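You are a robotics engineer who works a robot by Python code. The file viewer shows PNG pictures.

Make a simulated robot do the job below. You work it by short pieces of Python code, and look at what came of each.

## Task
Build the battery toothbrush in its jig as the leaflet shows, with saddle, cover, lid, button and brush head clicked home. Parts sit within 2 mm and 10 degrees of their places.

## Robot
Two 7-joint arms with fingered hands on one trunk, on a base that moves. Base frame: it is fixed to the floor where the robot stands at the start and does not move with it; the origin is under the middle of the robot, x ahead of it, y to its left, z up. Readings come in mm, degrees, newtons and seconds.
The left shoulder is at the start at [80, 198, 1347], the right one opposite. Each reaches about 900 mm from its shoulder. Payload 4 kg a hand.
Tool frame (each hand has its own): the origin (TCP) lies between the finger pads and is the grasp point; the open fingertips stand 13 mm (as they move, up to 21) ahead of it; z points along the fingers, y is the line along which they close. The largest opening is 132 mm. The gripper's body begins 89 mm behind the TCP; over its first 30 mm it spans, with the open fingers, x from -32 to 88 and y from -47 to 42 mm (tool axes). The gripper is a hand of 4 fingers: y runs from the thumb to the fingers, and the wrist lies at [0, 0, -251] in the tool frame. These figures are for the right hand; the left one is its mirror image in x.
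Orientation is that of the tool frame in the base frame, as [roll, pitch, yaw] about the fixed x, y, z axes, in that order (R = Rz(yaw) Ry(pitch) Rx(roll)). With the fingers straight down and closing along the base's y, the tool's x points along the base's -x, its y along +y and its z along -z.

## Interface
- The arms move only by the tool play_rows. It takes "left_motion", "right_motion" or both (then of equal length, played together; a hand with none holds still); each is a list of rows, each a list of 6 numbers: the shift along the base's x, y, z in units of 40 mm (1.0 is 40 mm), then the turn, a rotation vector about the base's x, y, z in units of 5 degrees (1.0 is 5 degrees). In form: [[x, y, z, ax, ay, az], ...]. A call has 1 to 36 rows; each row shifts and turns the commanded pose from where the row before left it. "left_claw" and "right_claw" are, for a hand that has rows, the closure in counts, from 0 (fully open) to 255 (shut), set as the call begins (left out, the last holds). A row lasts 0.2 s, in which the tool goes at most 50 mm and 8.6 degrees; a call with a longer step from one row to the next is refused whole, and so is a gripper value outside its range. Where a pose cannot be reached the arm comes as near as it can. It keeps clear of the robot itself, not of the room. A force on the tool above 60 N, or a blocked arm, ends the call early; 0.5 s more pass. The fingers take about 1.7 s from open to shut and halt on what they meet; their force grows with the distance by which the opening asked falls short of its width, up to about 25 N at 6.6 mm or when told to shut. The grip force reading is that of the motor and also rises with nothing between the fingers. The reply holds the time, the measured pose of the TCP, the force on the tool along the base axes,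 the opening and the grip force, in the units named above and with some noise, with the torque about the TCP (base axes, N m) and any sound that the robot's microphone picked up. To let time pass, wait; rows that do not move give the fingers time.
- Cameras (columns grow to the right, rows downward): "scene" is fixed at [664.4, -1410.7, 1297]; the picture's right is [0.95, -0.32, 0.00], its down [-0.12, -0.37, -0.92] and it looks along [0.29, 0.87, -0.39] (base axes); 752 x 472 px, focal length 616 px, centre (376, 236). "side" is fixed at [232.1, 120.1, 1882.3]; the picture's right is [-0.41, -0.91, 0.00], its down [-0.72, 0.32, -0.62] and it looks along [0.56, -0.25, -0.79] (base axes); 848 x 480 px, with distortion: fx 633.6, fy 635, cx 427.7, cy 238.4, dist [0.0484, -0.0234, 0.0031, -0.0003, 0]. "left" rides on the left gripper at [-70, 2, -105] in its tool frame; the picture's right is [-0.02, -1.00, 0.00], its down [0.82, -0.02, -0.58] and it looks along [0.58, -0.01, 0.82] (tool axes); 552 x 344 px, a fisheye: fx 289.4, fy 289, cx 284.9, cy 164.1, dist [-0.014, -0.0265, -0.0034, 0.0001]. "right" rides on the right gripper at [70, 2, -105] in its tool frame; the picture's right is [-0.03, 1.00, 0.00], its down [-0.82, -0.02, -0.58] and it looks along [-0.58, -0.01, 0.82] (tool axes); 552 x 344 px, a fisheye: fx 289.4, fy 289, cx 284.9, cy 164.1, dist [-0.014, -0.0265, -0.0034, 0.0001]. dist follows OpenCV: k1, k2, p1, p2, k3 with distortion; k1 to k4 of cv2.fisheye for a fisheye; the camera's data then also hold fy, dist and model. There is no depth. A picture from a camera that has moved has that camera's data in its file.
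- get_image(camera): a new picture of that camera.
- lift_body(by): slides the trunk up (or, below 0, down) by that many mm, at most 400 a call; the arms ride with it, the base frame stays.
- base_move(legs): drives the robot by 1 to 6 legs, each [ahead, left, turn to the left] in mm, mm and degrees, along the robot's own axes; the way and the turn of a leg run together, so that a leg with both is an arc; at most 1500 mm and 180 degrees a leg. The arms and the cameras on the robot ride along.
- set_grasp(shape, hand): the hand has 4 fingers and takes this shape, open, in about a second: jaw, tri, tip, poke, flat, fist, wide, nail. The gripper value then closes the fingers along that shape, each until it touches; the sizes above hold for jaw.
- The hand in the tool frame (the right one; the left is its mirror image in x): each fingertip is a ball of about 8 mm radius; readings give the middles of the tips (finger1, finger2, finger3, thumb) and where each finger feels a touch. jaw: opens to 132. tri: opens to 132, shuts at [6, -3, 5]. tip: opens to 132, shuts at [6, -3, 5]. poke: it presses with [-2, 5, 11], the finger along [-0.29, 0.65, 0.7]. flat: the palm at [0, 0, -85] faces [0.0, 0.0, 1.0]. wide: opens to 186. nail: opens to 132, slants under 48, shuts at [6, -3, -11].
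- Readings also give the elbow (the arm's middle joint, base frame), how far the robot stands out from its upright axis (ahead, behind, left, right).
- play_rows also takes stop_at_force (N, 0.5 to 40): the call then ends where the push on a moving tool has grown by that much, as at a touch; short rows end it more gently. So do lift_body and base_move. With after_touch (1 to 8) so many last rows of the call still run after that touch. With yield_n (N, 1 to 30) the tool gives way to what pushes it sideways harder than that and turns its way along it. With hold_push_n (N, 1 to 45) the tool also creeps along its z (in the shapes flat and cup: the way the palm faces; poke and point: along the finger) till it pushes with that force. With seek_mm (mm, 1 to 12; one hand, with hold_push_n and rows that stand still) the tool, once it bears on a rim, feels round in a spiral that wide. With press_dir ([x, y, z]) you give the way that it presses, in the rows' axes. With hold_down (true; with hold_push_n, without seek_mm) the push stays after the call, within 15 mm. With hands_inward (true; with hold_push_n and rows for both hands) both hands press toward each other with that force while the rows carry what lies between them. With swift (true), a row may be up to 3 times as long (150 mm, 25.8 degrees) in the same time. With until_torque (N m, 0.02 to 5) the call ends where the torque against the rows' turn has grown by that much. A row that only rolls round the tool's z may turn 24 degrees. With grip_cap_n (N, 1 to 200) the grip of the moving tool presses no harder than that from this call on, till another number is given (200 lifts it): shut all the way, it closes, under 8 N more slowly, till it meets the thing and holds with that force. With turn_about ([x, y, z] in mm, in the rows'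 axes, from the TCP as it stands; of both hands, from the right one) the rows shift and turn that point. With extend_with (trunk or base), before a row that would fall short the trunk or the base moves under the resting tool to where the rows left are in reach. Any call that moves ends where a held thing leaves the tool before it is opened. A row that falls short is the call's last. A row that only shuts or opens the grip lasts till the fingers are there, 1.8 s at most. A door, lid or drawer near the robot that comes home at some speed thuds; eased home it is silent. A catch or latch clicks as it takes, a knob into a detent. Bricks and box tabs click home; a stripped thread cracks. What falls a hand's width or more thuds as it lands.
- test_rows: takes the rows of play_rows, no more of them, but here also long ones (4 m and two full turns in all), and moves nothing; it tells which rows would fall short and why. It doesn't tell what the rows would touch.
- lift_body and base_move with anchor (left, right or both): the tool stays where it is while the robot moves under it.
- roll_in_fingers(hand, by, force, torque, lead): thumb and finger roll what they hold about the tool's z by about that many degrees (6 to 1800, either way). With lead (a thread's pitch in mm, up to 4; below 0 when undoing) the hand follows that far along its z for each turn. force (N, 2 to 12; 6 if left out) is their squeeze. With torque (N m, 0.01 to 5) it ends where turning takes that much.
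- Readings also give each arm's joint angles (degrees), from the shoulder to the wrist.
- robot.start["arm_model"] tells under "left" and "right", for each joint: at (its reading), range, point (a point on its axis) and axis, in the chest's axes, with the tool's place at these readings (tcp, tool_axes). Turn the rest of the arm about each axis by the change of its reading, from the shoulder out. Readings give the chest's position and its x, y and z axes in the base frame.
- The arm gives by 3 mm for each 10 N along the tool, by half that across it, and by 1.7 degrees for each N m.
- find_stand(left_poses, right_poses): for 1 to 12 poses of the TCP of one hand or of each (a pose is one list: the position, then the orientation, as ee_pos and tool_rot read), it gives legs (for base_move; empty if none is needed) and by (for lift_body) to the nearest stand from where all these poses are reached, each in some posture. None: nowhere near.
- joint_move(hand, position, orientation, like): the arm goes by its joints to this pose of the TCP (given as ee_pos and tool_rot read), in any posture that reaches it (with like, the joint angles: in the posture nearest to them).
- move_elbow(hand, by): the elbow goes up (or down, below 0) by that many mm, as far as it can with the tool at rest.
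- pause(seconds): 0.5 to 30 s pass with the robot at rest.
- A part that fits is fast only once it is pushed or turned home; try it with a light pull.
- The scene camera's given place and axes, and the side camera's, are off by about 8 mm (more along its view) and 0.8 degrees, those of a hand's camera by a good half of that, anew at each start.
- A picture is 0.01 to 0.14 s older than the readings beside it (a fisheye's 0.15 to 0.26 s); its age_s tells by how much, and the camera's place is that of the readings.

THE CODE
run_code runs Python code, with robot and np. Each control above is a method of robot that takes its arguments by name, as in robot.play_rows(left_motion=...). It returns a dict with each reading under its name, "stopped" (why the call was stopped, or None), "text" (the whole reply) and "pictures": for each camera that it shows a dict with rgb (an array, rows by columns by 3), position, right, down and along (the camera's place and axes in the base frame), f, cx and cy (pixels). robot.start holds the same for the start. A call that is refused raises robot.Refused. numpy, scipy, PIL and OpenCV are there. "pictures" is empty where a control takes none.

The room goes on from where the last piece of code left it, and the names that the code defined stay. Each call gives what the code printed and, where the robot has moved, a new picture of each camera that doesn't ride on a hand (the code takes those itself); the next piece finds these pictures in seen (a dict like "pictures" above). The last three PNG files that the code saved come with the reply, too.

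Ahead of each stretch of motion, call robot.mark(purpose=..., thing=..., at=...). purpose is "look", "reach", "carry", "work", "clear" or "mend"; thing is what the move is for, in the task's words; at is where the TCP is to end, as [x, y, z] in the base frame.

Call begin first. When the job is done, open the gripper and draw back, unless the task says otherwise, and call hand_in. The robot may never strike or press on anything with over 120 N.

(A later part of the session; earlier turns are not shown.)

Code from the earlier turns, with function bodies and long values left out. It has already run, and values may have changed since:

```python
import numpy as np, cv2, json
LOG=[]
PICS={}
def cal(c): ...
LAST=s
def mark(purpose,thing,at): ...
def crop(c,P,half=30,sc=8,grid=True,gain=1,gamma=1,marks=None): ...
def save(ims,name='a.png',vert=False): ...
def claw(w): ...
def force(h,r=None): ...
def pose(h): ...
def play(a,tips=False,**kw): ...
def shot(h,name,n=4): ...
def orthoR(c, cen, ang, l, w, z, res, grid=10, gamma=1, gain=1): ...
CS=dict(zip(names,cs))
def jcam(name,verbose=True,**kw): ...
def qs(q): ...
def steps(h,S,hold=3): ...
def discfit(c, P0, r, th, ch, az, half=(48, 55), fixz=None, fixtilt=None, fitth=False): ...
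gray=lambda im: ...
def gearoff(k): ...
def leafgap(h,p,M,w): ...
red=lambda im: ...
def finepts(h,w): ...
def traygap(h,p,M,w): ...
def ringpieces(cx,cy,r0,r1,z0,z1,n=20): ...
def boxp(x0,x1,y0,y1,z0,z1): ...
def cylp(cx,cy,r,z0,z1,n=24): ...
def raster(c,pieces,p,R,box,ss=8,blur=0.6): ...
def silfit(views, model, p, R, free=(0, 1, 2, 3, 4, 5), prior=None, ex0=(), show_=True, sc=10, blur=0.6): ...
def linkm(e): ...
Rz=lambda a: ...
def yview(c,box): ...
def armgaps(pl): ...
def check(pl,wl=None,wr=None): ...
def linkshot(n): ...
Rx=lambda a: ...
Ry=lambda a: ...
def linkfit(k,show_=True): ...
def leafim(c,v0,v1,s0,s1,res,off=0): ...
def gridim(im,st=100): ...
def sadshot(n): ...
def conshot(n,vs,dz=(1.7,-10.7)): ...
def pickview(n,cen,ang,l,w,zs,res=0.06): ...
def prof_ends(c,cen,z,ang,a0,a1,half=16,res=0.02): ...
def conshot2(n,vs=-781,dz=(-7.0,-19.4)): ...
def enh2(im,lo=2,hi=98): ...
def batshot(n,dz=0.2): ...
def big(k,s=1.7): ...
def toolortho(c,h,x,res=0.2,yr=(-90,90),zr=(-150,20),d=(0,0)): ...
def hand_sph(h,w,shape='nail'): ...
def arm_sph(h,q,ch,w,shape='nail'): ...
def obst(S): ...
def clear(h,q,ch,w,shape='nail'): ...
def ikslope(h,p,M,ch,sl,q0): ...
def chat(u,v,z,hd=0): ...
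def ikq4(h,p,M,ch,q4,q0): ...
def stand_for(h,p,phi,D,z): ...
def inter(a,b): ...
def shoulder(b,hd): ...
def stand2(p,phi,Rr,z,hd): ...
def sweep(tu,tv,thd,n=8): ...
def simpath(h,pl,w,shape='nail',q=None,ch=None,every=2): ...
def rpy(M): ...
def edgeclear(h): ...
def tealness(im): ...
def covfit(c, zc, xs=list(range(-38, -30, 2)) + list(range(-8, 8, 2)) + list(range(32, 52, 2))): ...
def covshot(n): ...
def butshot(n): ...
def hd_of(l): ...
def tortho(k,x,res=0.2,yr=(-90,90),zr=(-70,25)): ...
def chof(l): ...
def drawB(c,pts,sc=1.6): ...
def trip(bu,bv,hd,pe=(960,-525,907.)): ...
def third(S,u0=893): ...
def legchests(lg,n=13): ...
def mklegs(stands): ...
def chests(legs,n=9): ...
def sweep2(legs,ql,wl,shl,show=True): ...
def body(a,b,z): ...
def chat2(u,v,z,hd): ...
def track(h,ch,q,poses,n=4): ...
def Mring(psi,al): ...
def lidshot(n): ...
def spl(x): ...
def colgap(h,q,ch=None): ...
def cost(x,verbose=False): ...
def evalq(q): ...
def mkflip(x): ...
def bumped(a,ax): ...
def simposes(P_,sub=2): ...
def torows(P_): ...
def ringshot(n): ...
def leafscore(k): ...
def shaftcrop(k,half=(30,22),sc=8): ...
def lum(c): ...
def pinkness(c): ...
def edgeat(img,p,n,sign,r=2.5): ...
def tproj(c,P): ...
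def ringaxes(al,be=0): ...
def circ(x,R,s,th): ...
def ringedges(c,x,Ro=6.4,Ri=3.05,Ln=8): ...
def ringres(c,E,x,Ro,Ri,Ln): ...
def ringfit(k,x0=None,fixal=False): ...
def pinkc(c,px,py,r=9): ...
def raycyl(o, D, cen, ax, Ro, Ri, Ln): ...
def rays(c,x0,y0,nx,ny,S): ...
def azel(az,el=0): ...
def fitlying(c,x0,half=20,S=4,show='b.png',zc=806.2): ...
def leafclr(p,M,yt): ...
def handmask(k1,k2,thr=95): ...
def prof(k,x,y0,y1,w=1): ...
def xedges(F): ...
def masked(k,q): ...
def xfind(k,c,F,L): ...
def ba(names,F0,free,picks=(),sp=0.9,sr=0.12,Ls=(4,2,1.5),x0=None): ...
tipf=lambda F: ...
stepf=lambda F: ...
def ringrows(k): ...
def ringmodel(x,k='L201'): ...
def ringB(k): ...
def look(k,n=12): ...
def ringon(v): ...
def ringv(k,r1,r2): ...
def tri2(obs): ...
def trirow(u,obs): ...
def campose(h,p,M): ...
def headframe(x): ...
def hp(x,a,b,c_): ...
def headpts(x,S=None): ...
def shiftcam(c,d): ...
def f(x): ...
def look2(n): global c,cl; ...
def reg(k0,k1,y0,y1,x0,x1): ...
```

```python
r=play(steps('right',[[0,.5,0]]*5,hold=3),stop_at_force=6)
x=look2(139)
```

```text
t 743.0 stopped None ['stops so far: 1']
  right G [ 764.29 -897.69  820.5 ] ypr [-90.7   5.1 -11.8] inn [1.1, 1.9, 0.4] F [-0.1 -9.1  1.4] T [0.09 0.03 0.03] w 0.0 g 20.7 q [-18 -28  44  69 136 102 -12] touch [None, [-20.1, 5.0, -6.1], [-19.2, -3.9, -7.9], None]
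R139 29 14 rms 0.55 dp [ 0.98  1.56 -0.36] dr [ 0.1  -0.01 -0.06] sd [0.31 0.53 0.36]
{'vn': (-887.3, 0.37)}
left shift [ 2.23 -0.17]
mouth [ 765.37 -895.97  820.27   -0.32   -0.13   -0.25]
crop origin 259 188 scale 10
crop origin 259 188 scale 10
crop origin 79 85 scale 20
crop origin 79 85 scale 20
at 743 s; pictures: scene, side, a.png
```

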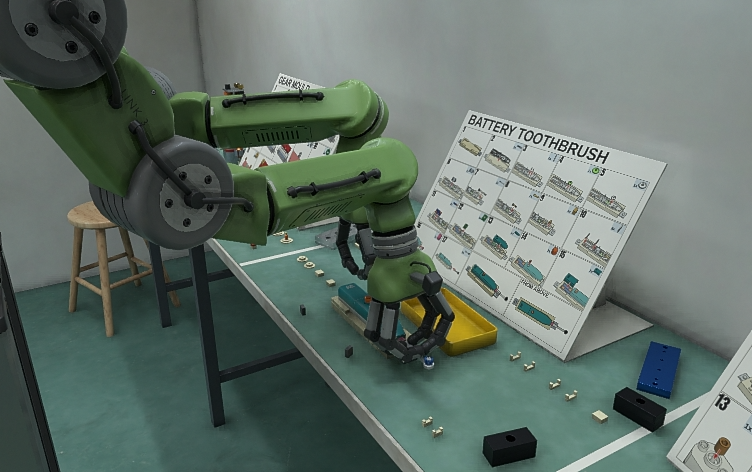

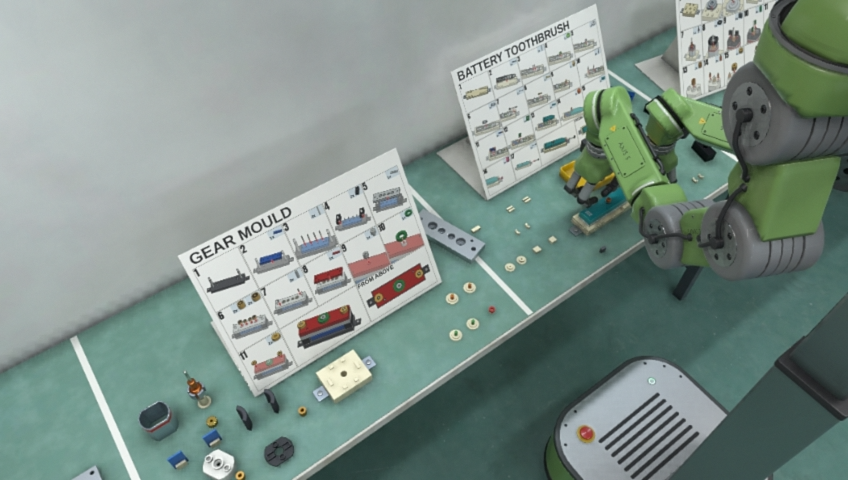

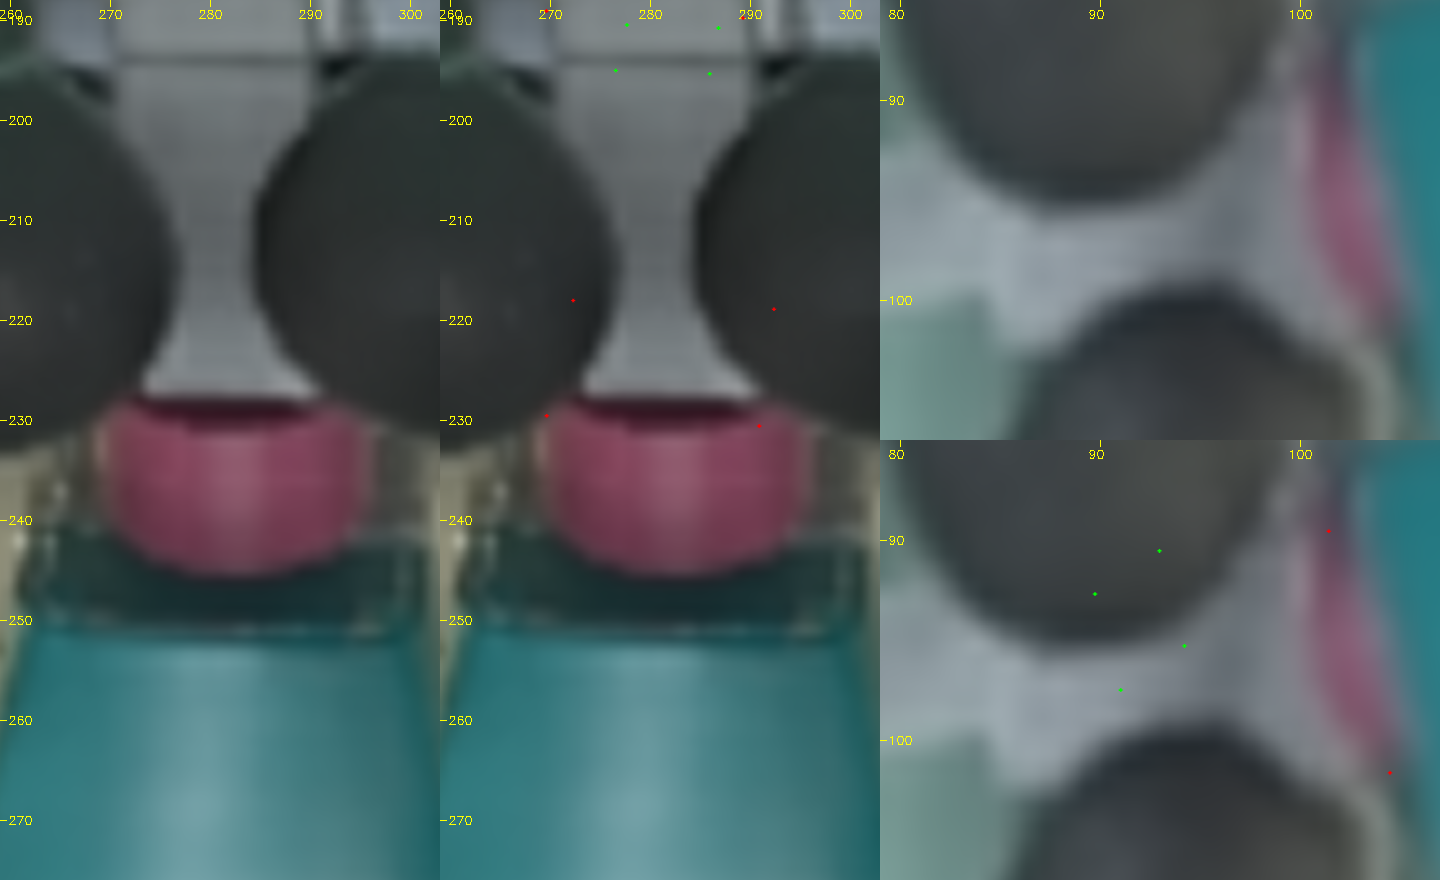

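```python
for r_ in LOG[-5:]: print(r_['time'],[l for l in r_['text'].split('\n') if 'heard' in l or 'sound' in l or 'click' in l],r_.get('right_mean force'),r_['right_ft_force'])
print([(r_['time'],[l for l in r_['text'].split('\n') if 'heard' in l]) for r_ in LOG if 'heard' in r_['text']])
print(LAST['text'])
for r_ in LOG:
    if 'heard' in r_['text'] and 'snap' in r_['text']: print(r_['time'],r_['left_ft_force'],r_['right_ft_force'],r_['stopped'])
save([big('R139',2)],'b.png')
```

```text
735.1 [] None [0.9, -0.2, 0.4]
736.8 [] [0.85, -2.95, -0.3] [1.0, -2.4, -0.5]
739.0 [] [0.48, -5.1, 0.35] [1.5, -5.4, 1.6]
741.1 [] [2.6, -9.86, 0.8] [2.3, -9.6, 0.3]
743.0 [] [1.82, -8.94, 1.43] [2.3, -7.6, 0.9]
[(375.0, ['heard: snap']), (550.0, ['heard: snap']), (584.5, ['heard: snap']), (625.1, ['heard: snap'])]
time: 743.0
left_ee_pos: [926.5, -584.8, 864.9]
left_tool_rot: [172.1, -0.3, 9.9]
left_ft_force: [-0.1, 0.9, 0.0]
left_mean force: [-0.04, 0.22, -0.45]
left_ft_torque: [0.01, 0.0, 0.0]
left_width: 12.3
left_grip_force: 0.1
left_shape: nail
left_fingertips: [[-18.1, 14.2, -11.2], [17.5, 14.1, -10.1], [17.5, -13.9, -10.7], [-17.7, -14.5, -10.4]]
left_joint angles: [-25.1, -17.7, 45.5, 65.5, 42.5, -109.4, -31.7]
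left_elbow: [615.2, -487.1, 1130.5]
right_ee_pos: [942.0, -745.3, 818.9]
right_tool_rot: [-174.8, -11.7, -78.7]
right_ft_force: [2.3, -7.6, 0.9]
right_mean force: [1.82, -8.94, 1.43]
right_ft_torque: [0.08, 0.05, 0.03]
right_width: 0.0
right_grip_force: 20.7
right_shape: nail
right_fingertips: [[18.6, 4.8, -13.1], [-18.2, 9.6, -9.5], [-17.6, -9.0, -11.0], [18.1, -4.6, -12.7]]
right_touch: [-, [-20.1, 5.0, -6.1], [-19.2, -3.9, -7.9], -]
right_joint angles: [-18.1, -27.8, 44.1, 69.2, 135.5, 101.8, -11.9]
right_elbow: [646.8, -849.7, 1126.1]
right joints allow a turn about the tool's z of: [190.0, -170.0]
trunk travel left (down, up): [-834.0, 6.0]
robot x, y, heading: [524.4, -679.4, 12.4]
stands out: [472.0, 275.0, 291.0, 292.0]
chest position: [526.7, -678.5, 1424.1]
chest axes: [[0.9774, 0.2114, -0.0012], [-0.2114, 0.9774, 0.0016], [0.0015, -0.0013, 1.0]]
stops so far: 1
375.0 [1.1, 0.1, -0.2] [0.2, -0.2, -0.2] stopped in row 12 (right hand): the force on the tool changed by as much as was asked; the commanded pose now lies on the row's line, as far along as the tool got
550.0 [-3.0, 2.4, 12.9] [-0.5, -0.5, -0.1] None
584.5 [0.1, 0.8, 0.8] [0.0, 0.4, 1.1] stopped in row 8 (left hand): the force on the tool changed by as much as was asked; the commanded pose now lies on the row's line, as far along as the tool got
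625.1 [-1.7, 1.4, 2.5] [-0.3, -0.3, 0.3] stopped in row 9 (left hand): the force on the tool changed by as much as was asked; the commanded pose now lies on the row's line, as far along as the tool got
at 743 s; pictures: b.png
```

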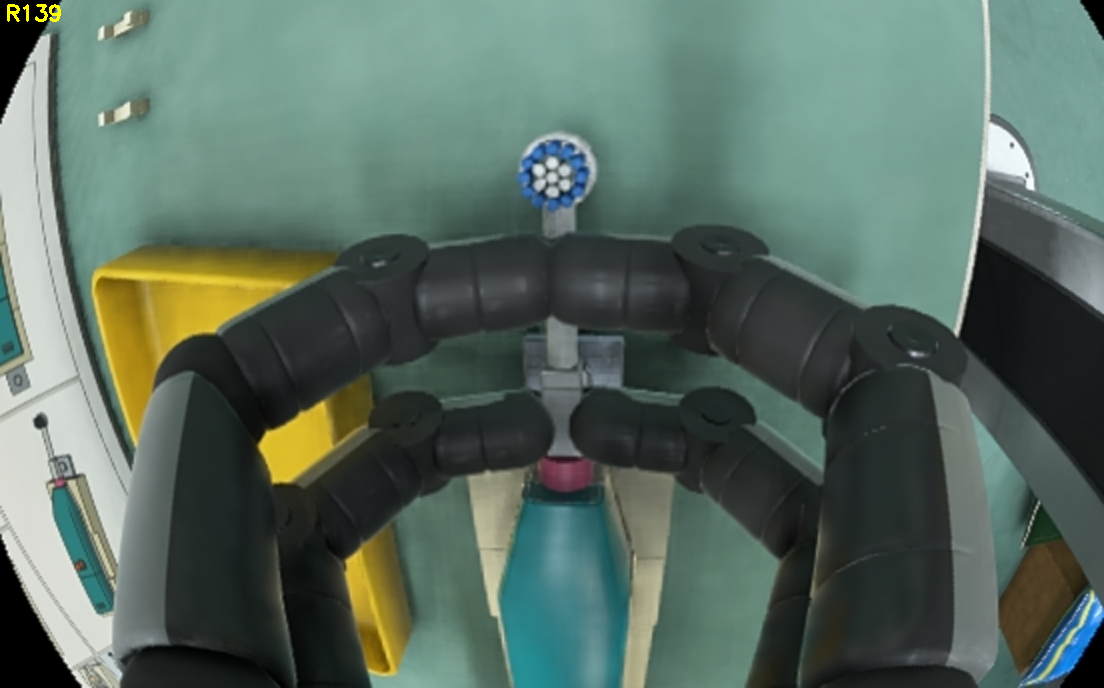

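```python
r=play(steps('right',[[0,0,0],[0,.5,0],[0,.5,0],[0,.5,0]],hold=2),stop_at_force=7,grip_cap_n=200)
x=look2(140)
```

```text
t 744.4 stopped None ['heard: snap', 'stops so far: 1']
  right G [ 764.34 -896.26  820.52] ypr [-90.7   5.1 -11.8] inn [1.2, 0.9, 0.2] F [ 0.2 -9.6  1.6] T [0.03 0.01 0.03] w 0.2 g 24.4 q [-18 -28  44  69 135 102 -12] touch [None, [-19.4, 4.8, -6.6], [-20.0, -4.4, -6.4], None]
R140 28 12 rms 0.48 dp [ 0.95  1.06 -0.21] dr [ 0.07 -0.03  0.11] sd [0.32 0.49 0.33]
{'vn': (-887.49, 0.35)}
left shift [ 4.27 -0.13]
mouth [ 765.19 -895.04  820.42   -0.15   -0.16   -0.27]
crop origin 259 188 scale 10
crop origin 259 188 scale 10
crop origin 79 85 scale 20
crop origin 79 85 scale 20
at 744 s; pictures: scene, side, a.png
```

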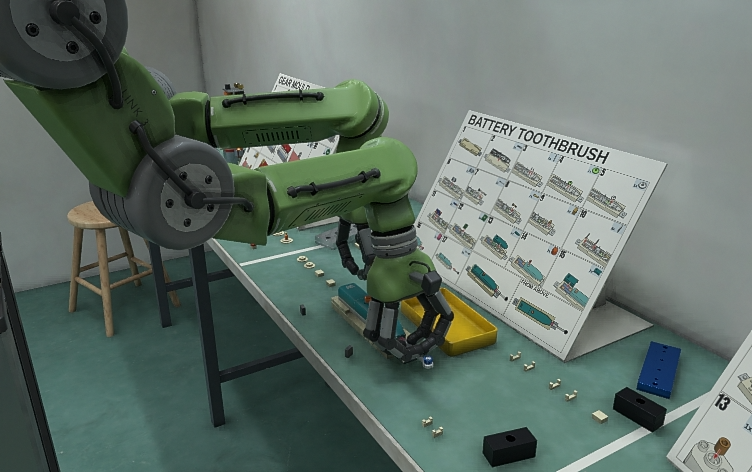

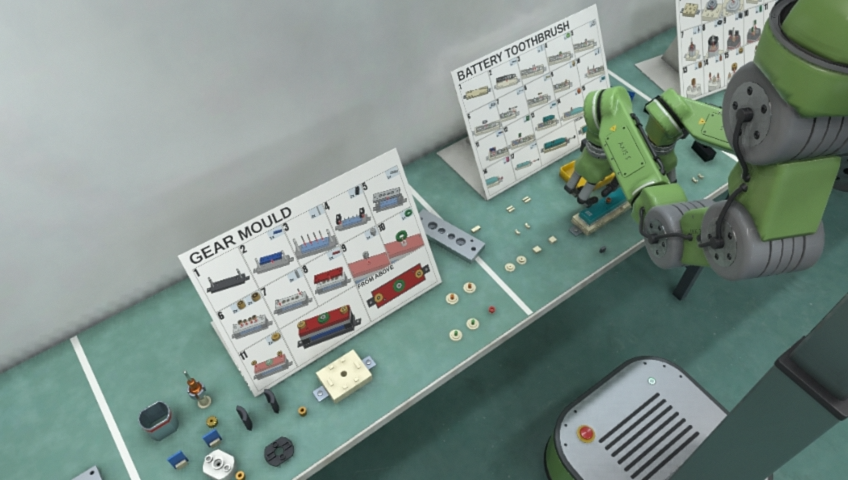

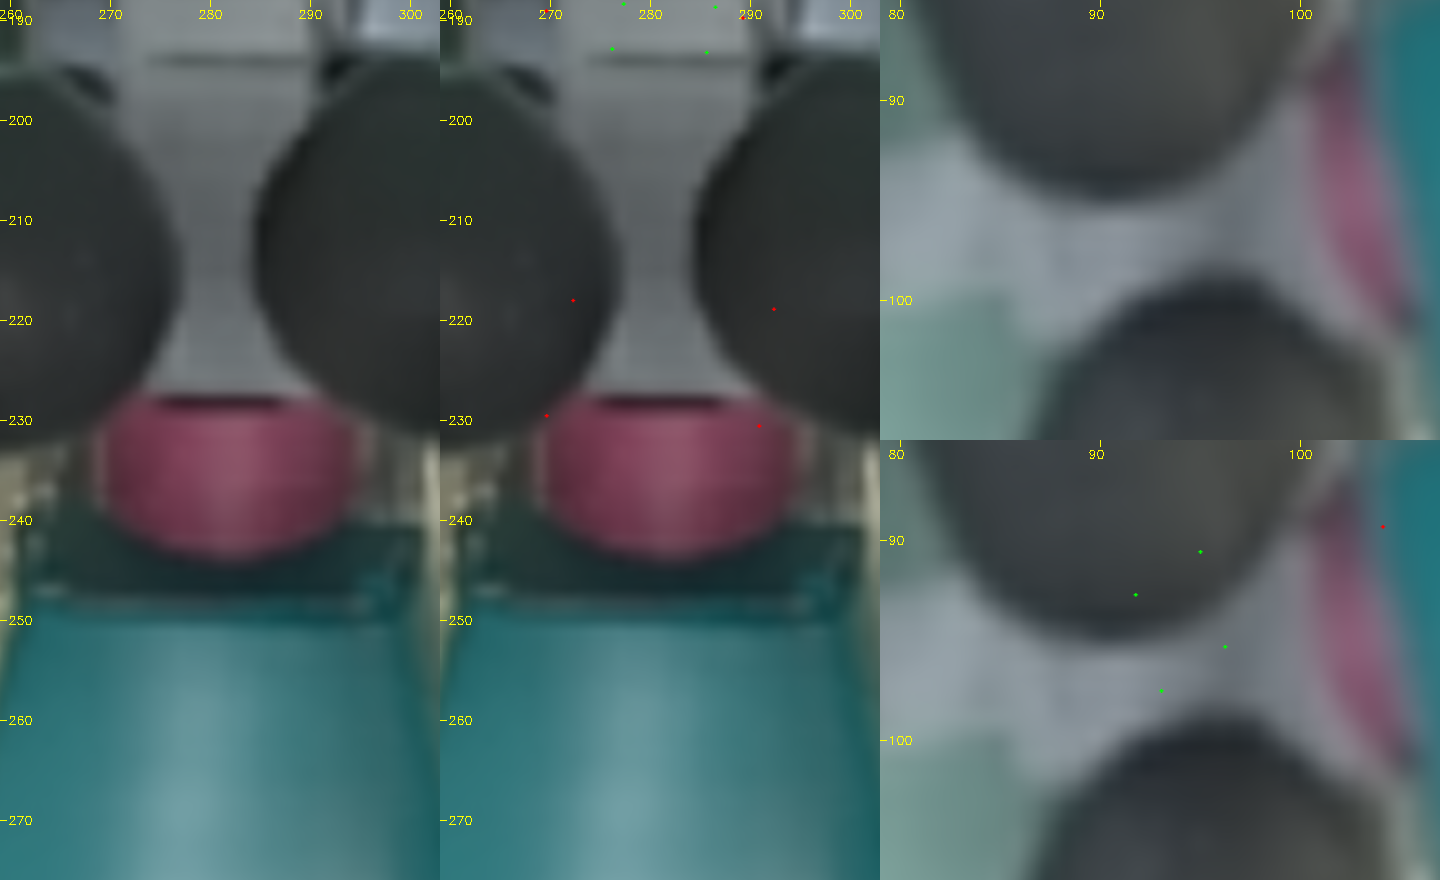

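```python
r=play(steps('right',[[0,-1.2,0.1]]*3+[[0,-.8,0]],hold=3))
Fy=force('right')[1]
n=int(np.clip(round((2.2-Fy)*0.5/0.5)+1,0,7));print(Fy,n)
r=play(steps('right',[[0,-.5,0]]*n,hold=3),stop_at_force=float(np.clip(3.0-Fy,1.5,8)))
x=look2(141)
```

```text
t 746.0 stopped None ['stops so far: 1']
  right G [ 766.42 -895.22  820.43] ypr [-90.7   5.1 -11.7] inn ([2.1, 4.0, -0.3], 'reset') F [-0.2 -0.3  0.2] T [ 0.02  0.02 -0.01] w 0.2 g 25.0 q [-18 -28  44  69 136 102 -12] touch [None, [-19.8, 4.8, -5.9], [-20.2, -4.5, -6.7], None]
-0.3348860924651994 4
t 747.5 stopped None ['stops so far: 1']
  right G [ 765.99 -897.27  820.81] ypr [-90.7   5.1 -11.6] inn [-0.8, -0.1, 0.7] F [-0.2  0.5  0.3] T [0.04 0.   0.01] w 0.2 g 25.5 q [-18 -28  44  69 136 102 -12] touch [None, [-20.3, 4.9, -6.4], [-20.6, -4.9, -6.7], None]
R141 29 14 rms 0.58 dp [-0.61 -0.17 -0.39] dr [ 0.08 -0.   -0.06] sd [0.31 0.52 0.35]
{'vn': (-888.37, 0.36)}
left shift [0.99 0.02]
mouth [ 765.46 -897.3   820.53   -0.28   -0.01   -0.18]
crop origin 259 188 scale 10
crop origin 259 188 scale 10
crop origin 79 85 scale 20
crop origin 79 85 scale 20
at 749 s; pictures: scene, side, a.png
```

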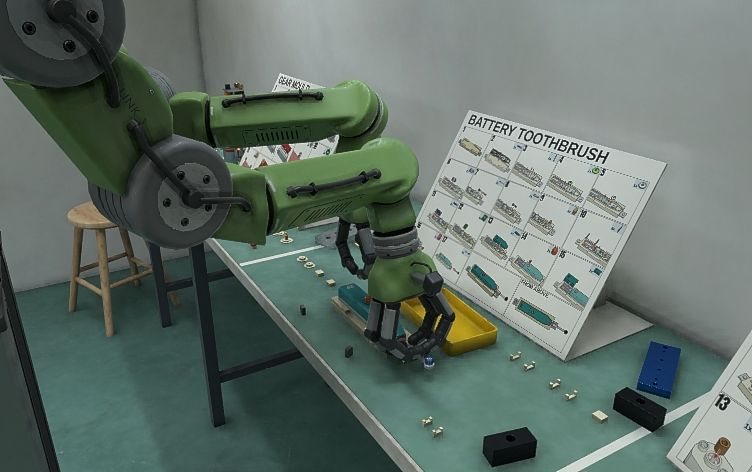

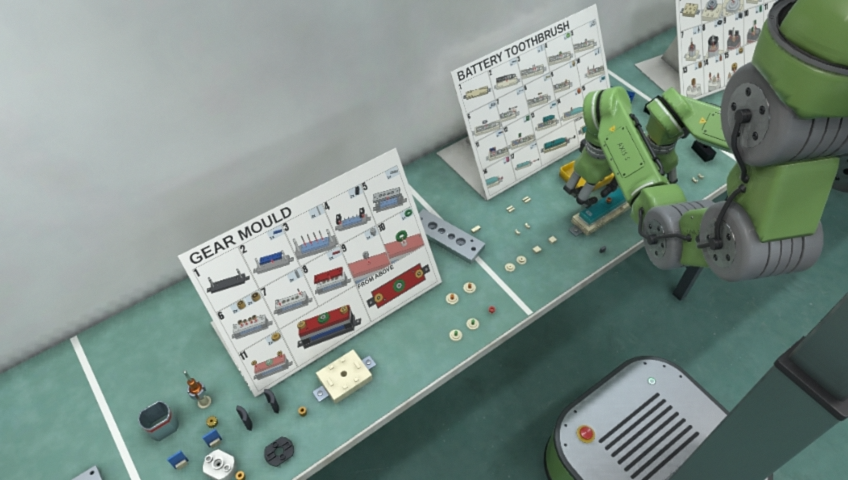

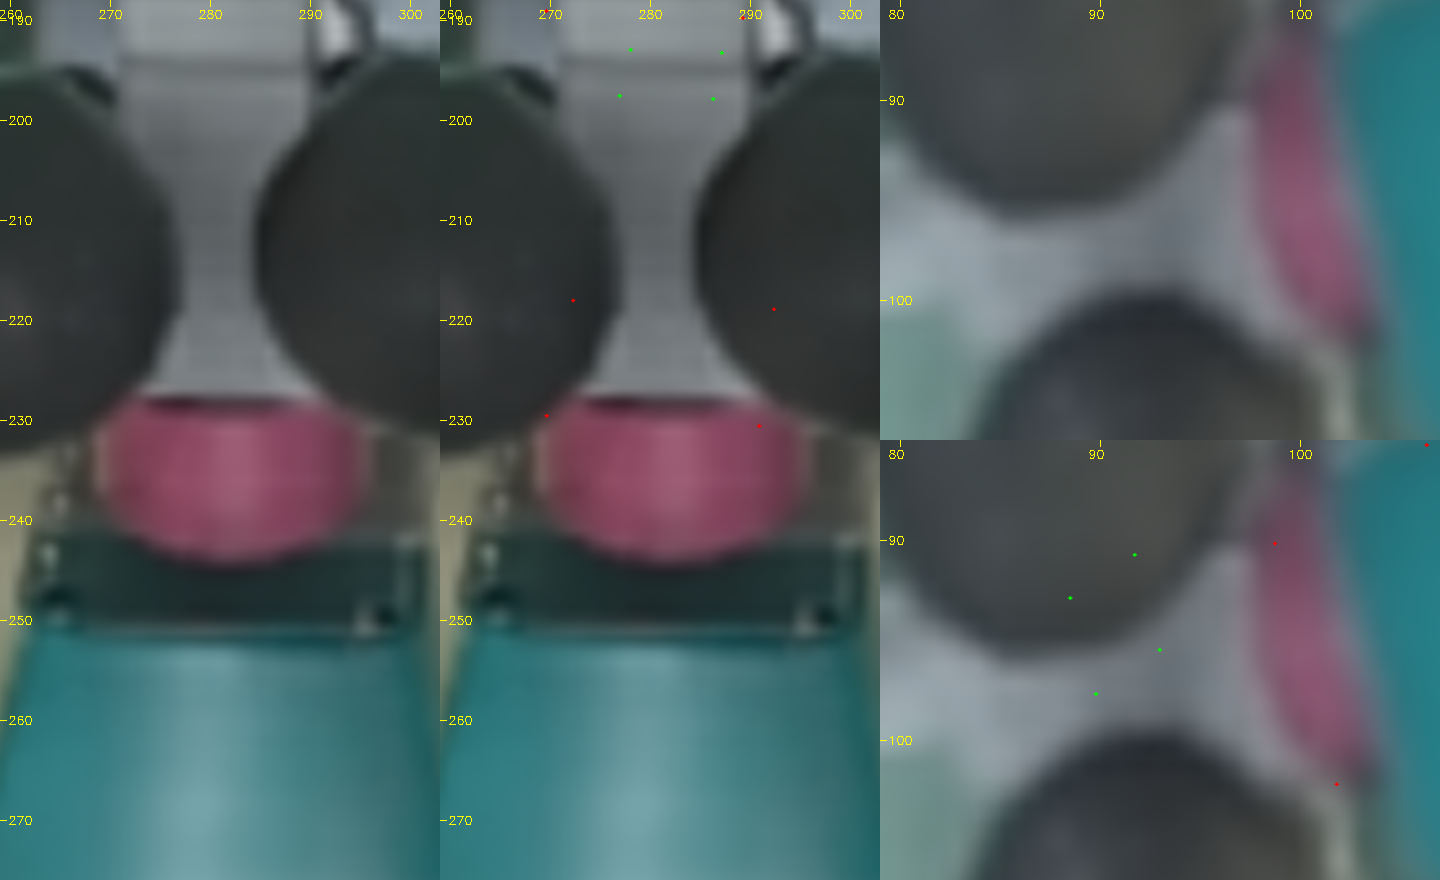

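```python
r=play(steps('right',[[-.3,.6,0],[-.2,.6,0],[0,.5,0]],hold=3),stop_at_force=2.5)
x=look2(142)
for k in('L222','L229','L230','L231'):
    print(k,'tab',reg('L220',k,60,105,381,415),'button',reg('L220',k,84,120,205,240),'stripes',reg('L220',k,85,122,328,356))
```

```text
t 750.5 stopped None ['stops so far: 1']
  right G [ 765.53 -896.01  820.84] ypr [-90.7   5.1 -11.6] inn [0.1, -1.2, 0.0] F [-0.3 -0.2  1.3] T [ 0.03 -0.03  0.04] w 0.2 g 25.1 q [-18 -28  44  69 136 102 -12] touch [None, [-19.9, 4.6, -5.8], [-20.2, -4.2, -7.5], None]
R142 30 14 rms 0.56 dp [-0.16 -1.09 -0.62] dr [ 0.08  0.   -0.08] sd [0.32 0.51 0.33]
{'vn': (-888.26, 0.36)}
left shift [1.13 0.01]
mouth [ 765.47 -896.98  820.32   -0.31    0.     -0.17]
crop origin 259 188 scale 10
crop origin 259 188 scale 10
crop origin 79 85 scale 20
crop origin 79 85 scale 20
L222 tab [-0.04  0.11] button [0.46 0.13] stripes [-0.09  0.43]
L229 tab [1.77 0.29] button [2.4  0.07] stripes [2.65 0.17]
L230 tab [-0.12  0.03] button [-1.28  0.21] stripes [-1.75 -0.68]
L231 tab [-0.02  0.06] button [-1.21  0.17] stripes [-1.44 -0.27]
at 751 s; pictures: scene, side, a.png
```

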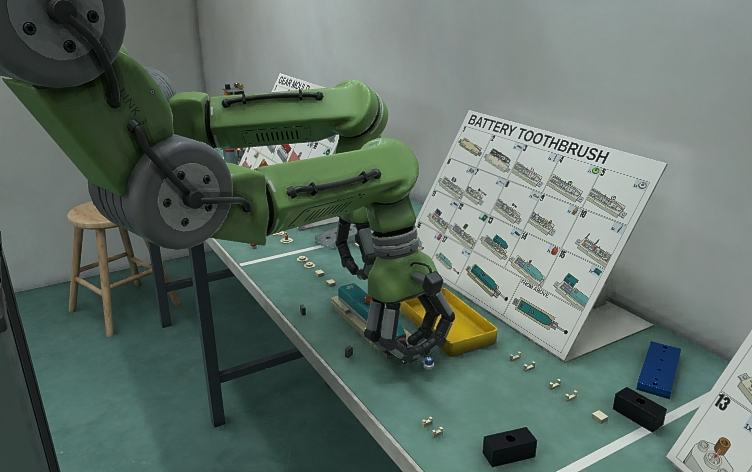

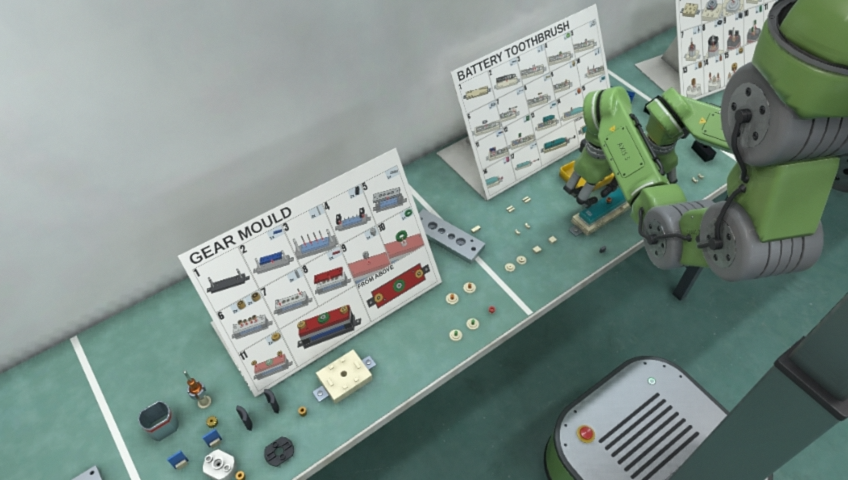

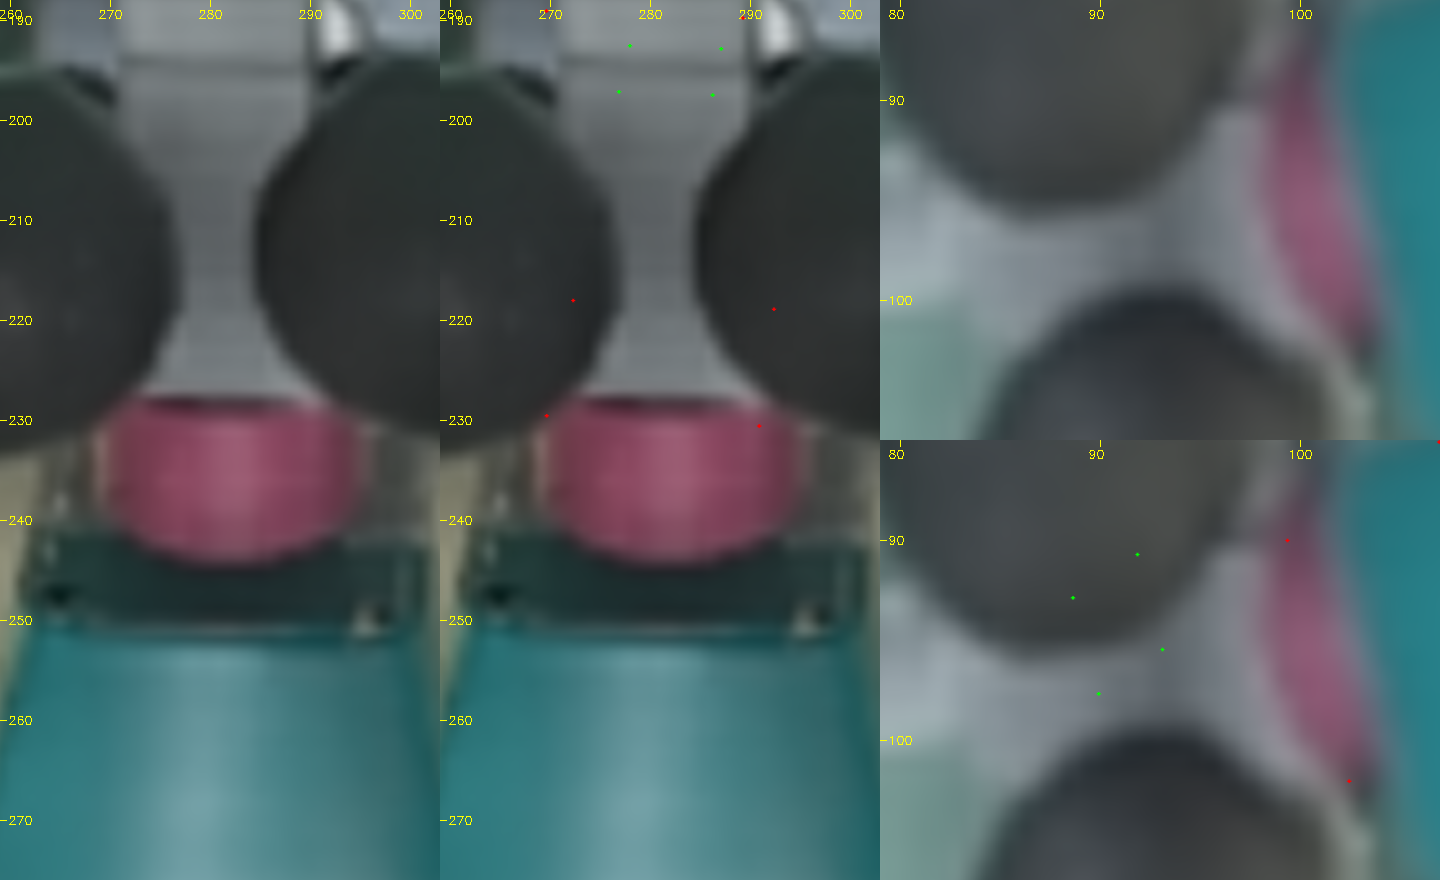

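```python
r=play(steps('right',[[0,.5,.15],[0,.4,0]],hold=3),stop_at_force=2.5)
x=look2(143)
for k in('L231','L232'):
    print(k,'tab',reg('L220',k,60,105,381,415),'button',reg('L220',k,84,120,205,240),'stripes',reg('L220',k,85,122,328,356))
```

```text
t 751.8 stopped None ['stops so far: 1']
  right G [ 765.35 -895.21  821.11] ypr [-90.7   5.1 -11.6] inn [-0.6, -0.4, 0.5] F [ 0.2 -0.5  0.6] T [0.02 0.02 0.03] w 0.2 g 25.0 q [-18 -28  44  69 136 102 -12] touch [None, [-19.6, 5.0, -6.1], [-20.0, -4.4, -7.1], None]
R143 28 14 rms 0.56 dp [-0.39 -0.44 -0.63] dr [ 0.11  0.02 -0.04] sd [0.32 0.55 0.37]
{'vn': (-887.73, 0.38)}
left shift [ 1.74 -0.13]
mouth [ 764.98 -895.45  820.62   -0.25    0.03   -0.15]
crop origin 259 188 scale 10
crop origin 259 188 scale 10
crop origin 79 85 scale 20
crop origin 79 85 scale 20
L231 tab [-0.02  0.06] button [-1.21  0.17] stripes [-1.44 -0.27]
L232 tab [0.02 0.03] button [-0.02  0.07] stripes [ 0.07 -0.17]
at 752 s; pictures: scene, side, a.png
```

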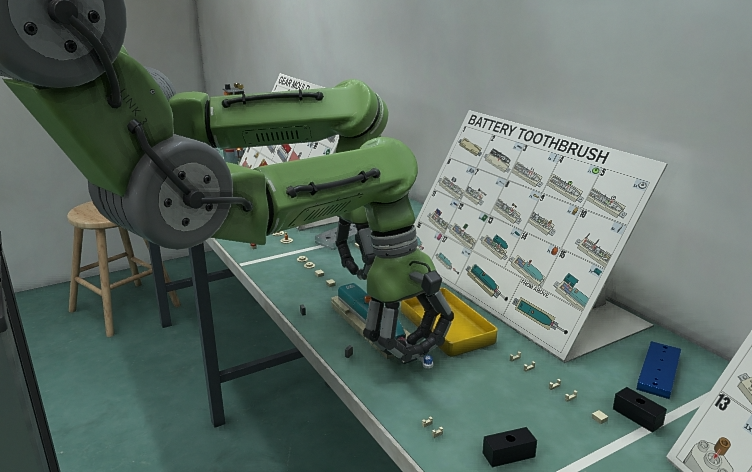

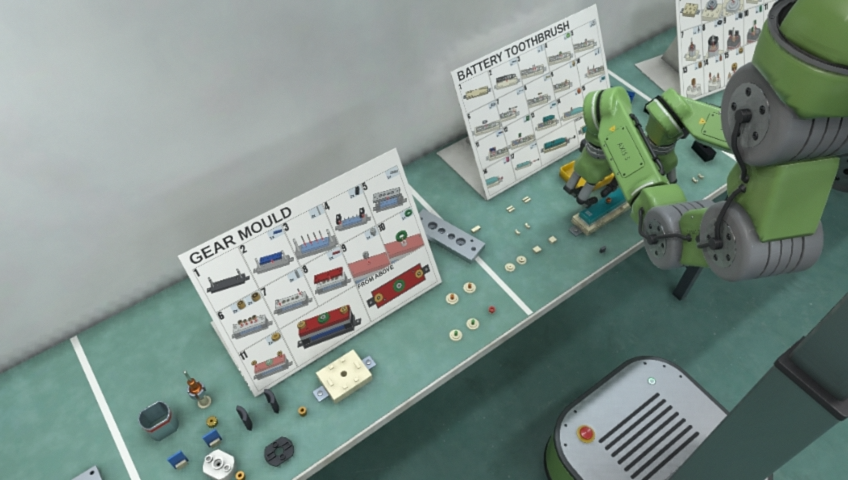

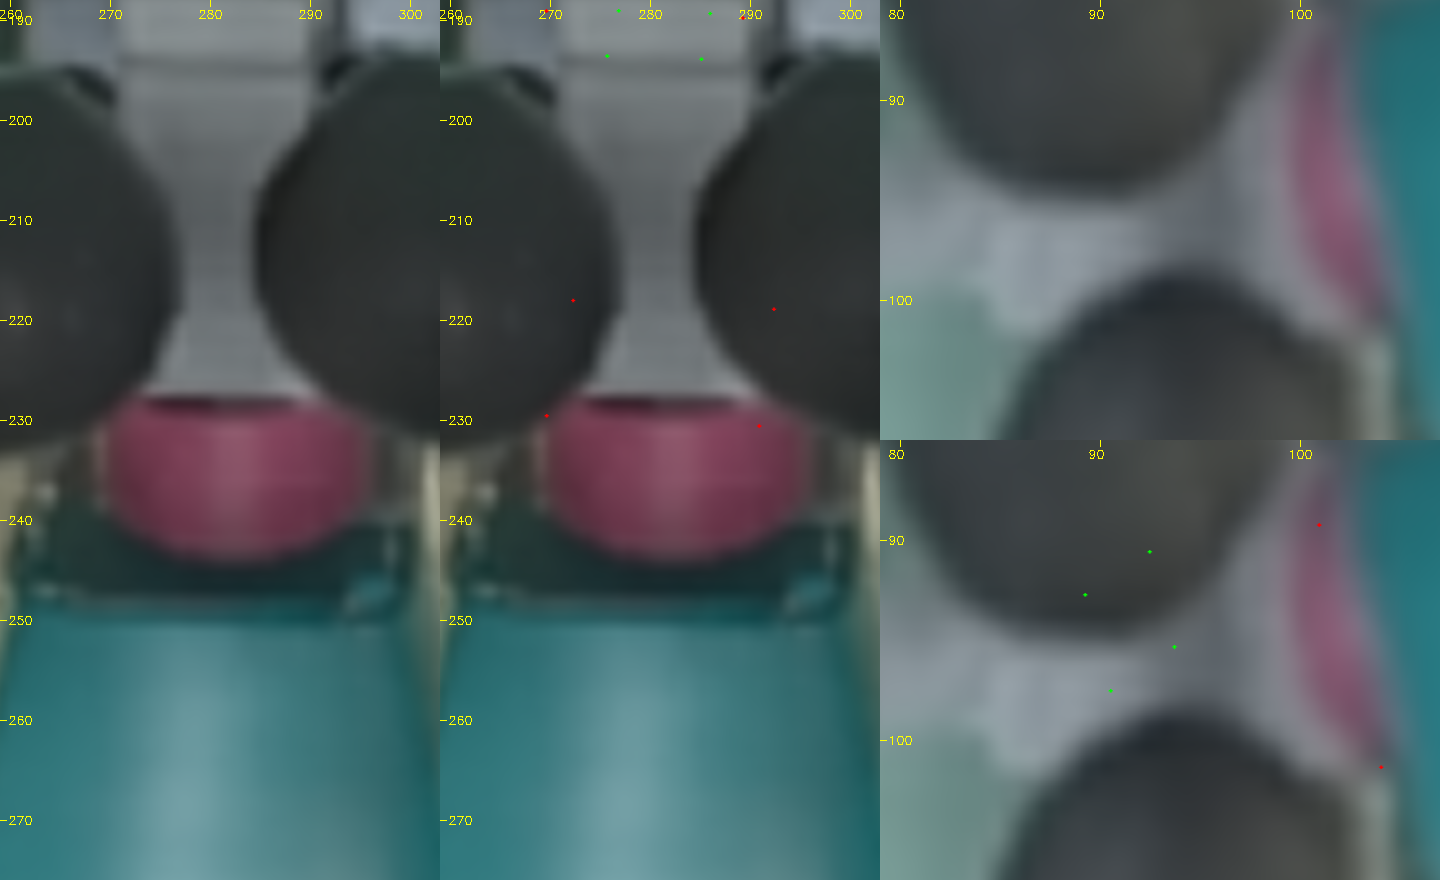

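```python
mark('clear','brush head',pose('right')[0]+[0,-3,50])
r=play(steps('right',[[0,0,0],[0,0,0],[0,0,3],[0,0,8],[0,0,13],[0,-1,14],[0,-2,10]],hold=2),right_claw=claw(11),tips=True)
c=shot('right','R144',14);cl=shot('left','L233',14)
save([big('R144',2)],'a.png');save([crop(cl,(110,92),(70,35),8,gamma=0.8)],'b.png')
```

```text
t 754.4 stopped None ['stops so far: 1']
  right G [ 765.34 -897.98  869.32] ypr [-90.7   5.1 -11.6] inn [-0.0, 0.9, 0.9] F [-0.3  0.1  0.5] T [-0.02 -0.03  0.  ] w 10.9 g 0.1 q [-18 -33  51  74 131 111 -19] touch None
   tips [[17.7, 14.7, -11.3], [-18.3, 12.8, -10.2], [-18.5, -13.2, -11.1], [18.3, -13.8, -11.2]]
crop origin 40 57 scale 8
at 754 s; pictures: scene, side, a.png, b.png
```

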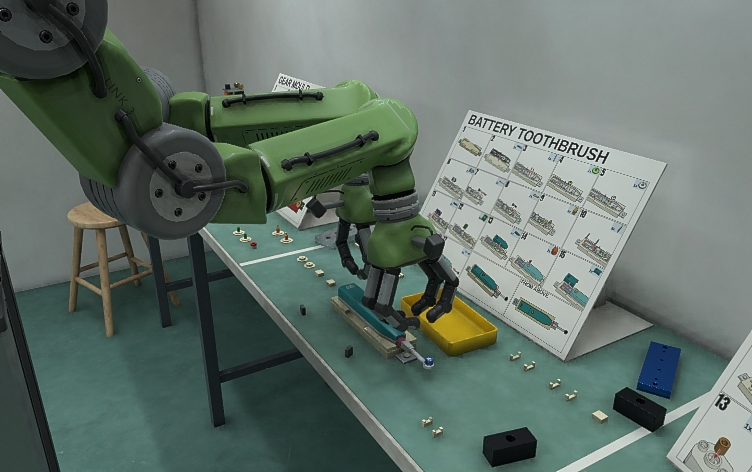

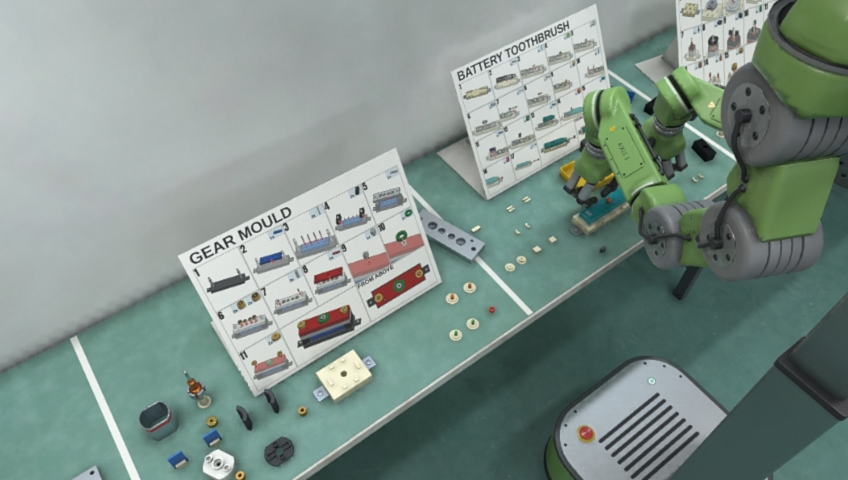

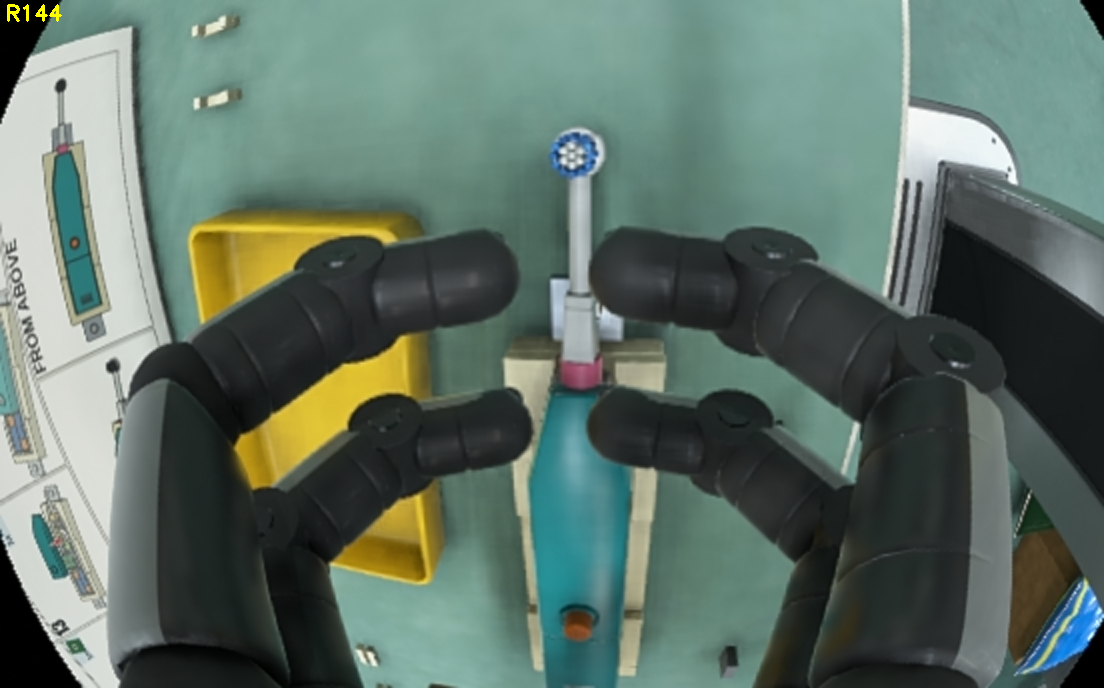

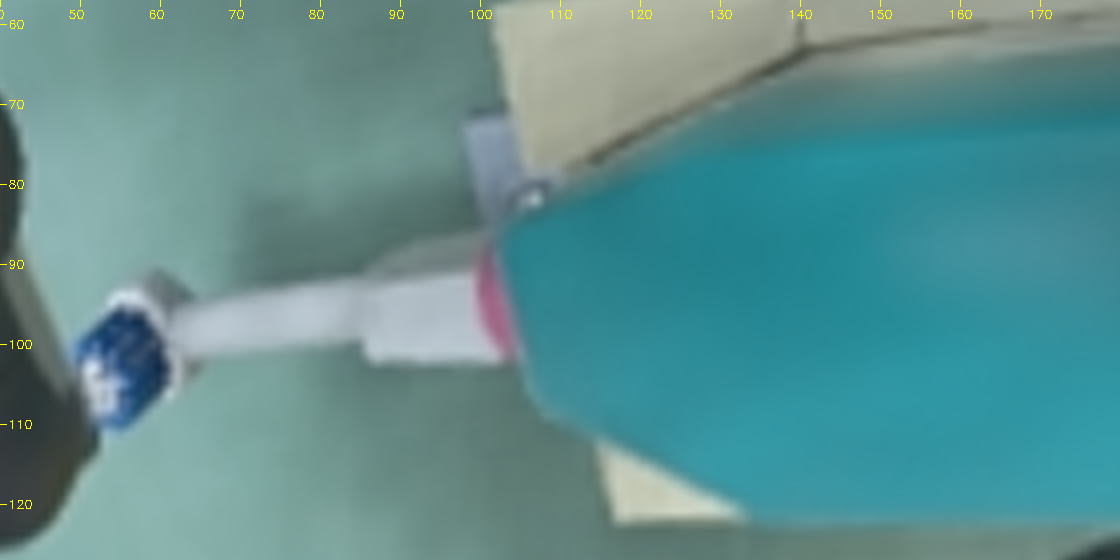

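```python
PICS['R144']['nomask']=True;PICS['L233']['nomask']=True
c=jcam('R144');cl=jcam('L233')
ax=np.array([[764.7,v,820.4] for v in(-896,-916,-936,-957)])
save([crop(c,(289,132),(28,72),7,gamma=0.9,marks=[(ax,(255,0,0))]),orthoR(c,(764.6,-925),90,(-45,45),(-20,20),823,0.09,grid=10)],'a.png')
save([crop(cl,(80,98),(36,18),16,gamma=0.9,marks=[(ax,(255,0,0))])],'b.png')
CS['R129s']=shiftcam(cal(PICS['R129']),[-.3,1.1,0])
print('on stands, bristle top',tri2([('R127',(276,74)),('R129s',(270.5,92.3))]))
print('now, bristle top',tri2([('R144',(286.3,77.6)),('L233',(52.9,105.8))]))
```

```text
R144 n 59 rms 0.24 dp [-0.2   0.54  0.24] dr [ 0.01  0.03 -0.03]
L233 n 40 rms 0.24 dp [ 0.03 -0.75  1.1 ] dr [ 0.43 -0.11 -0.2 ]
L233 n 38 rms 0.35 dp [-0.09  0.38  0.38] dr [ 0.  0. -0.]
crop origin 261 60 scale 7
crop origin 44 80 scale 16
on stands, bristle top (array([  711.66, -1068.17,   816.1 ]), array([ 0.3, -0.1, -0.3,  0. ]))
now, bristle top (array([ 766.08, -956.22,  829.04]), array([-0.7,  0.1, -0.6, -1.1]))
at 754 s; pictures: a.png, b.png
```

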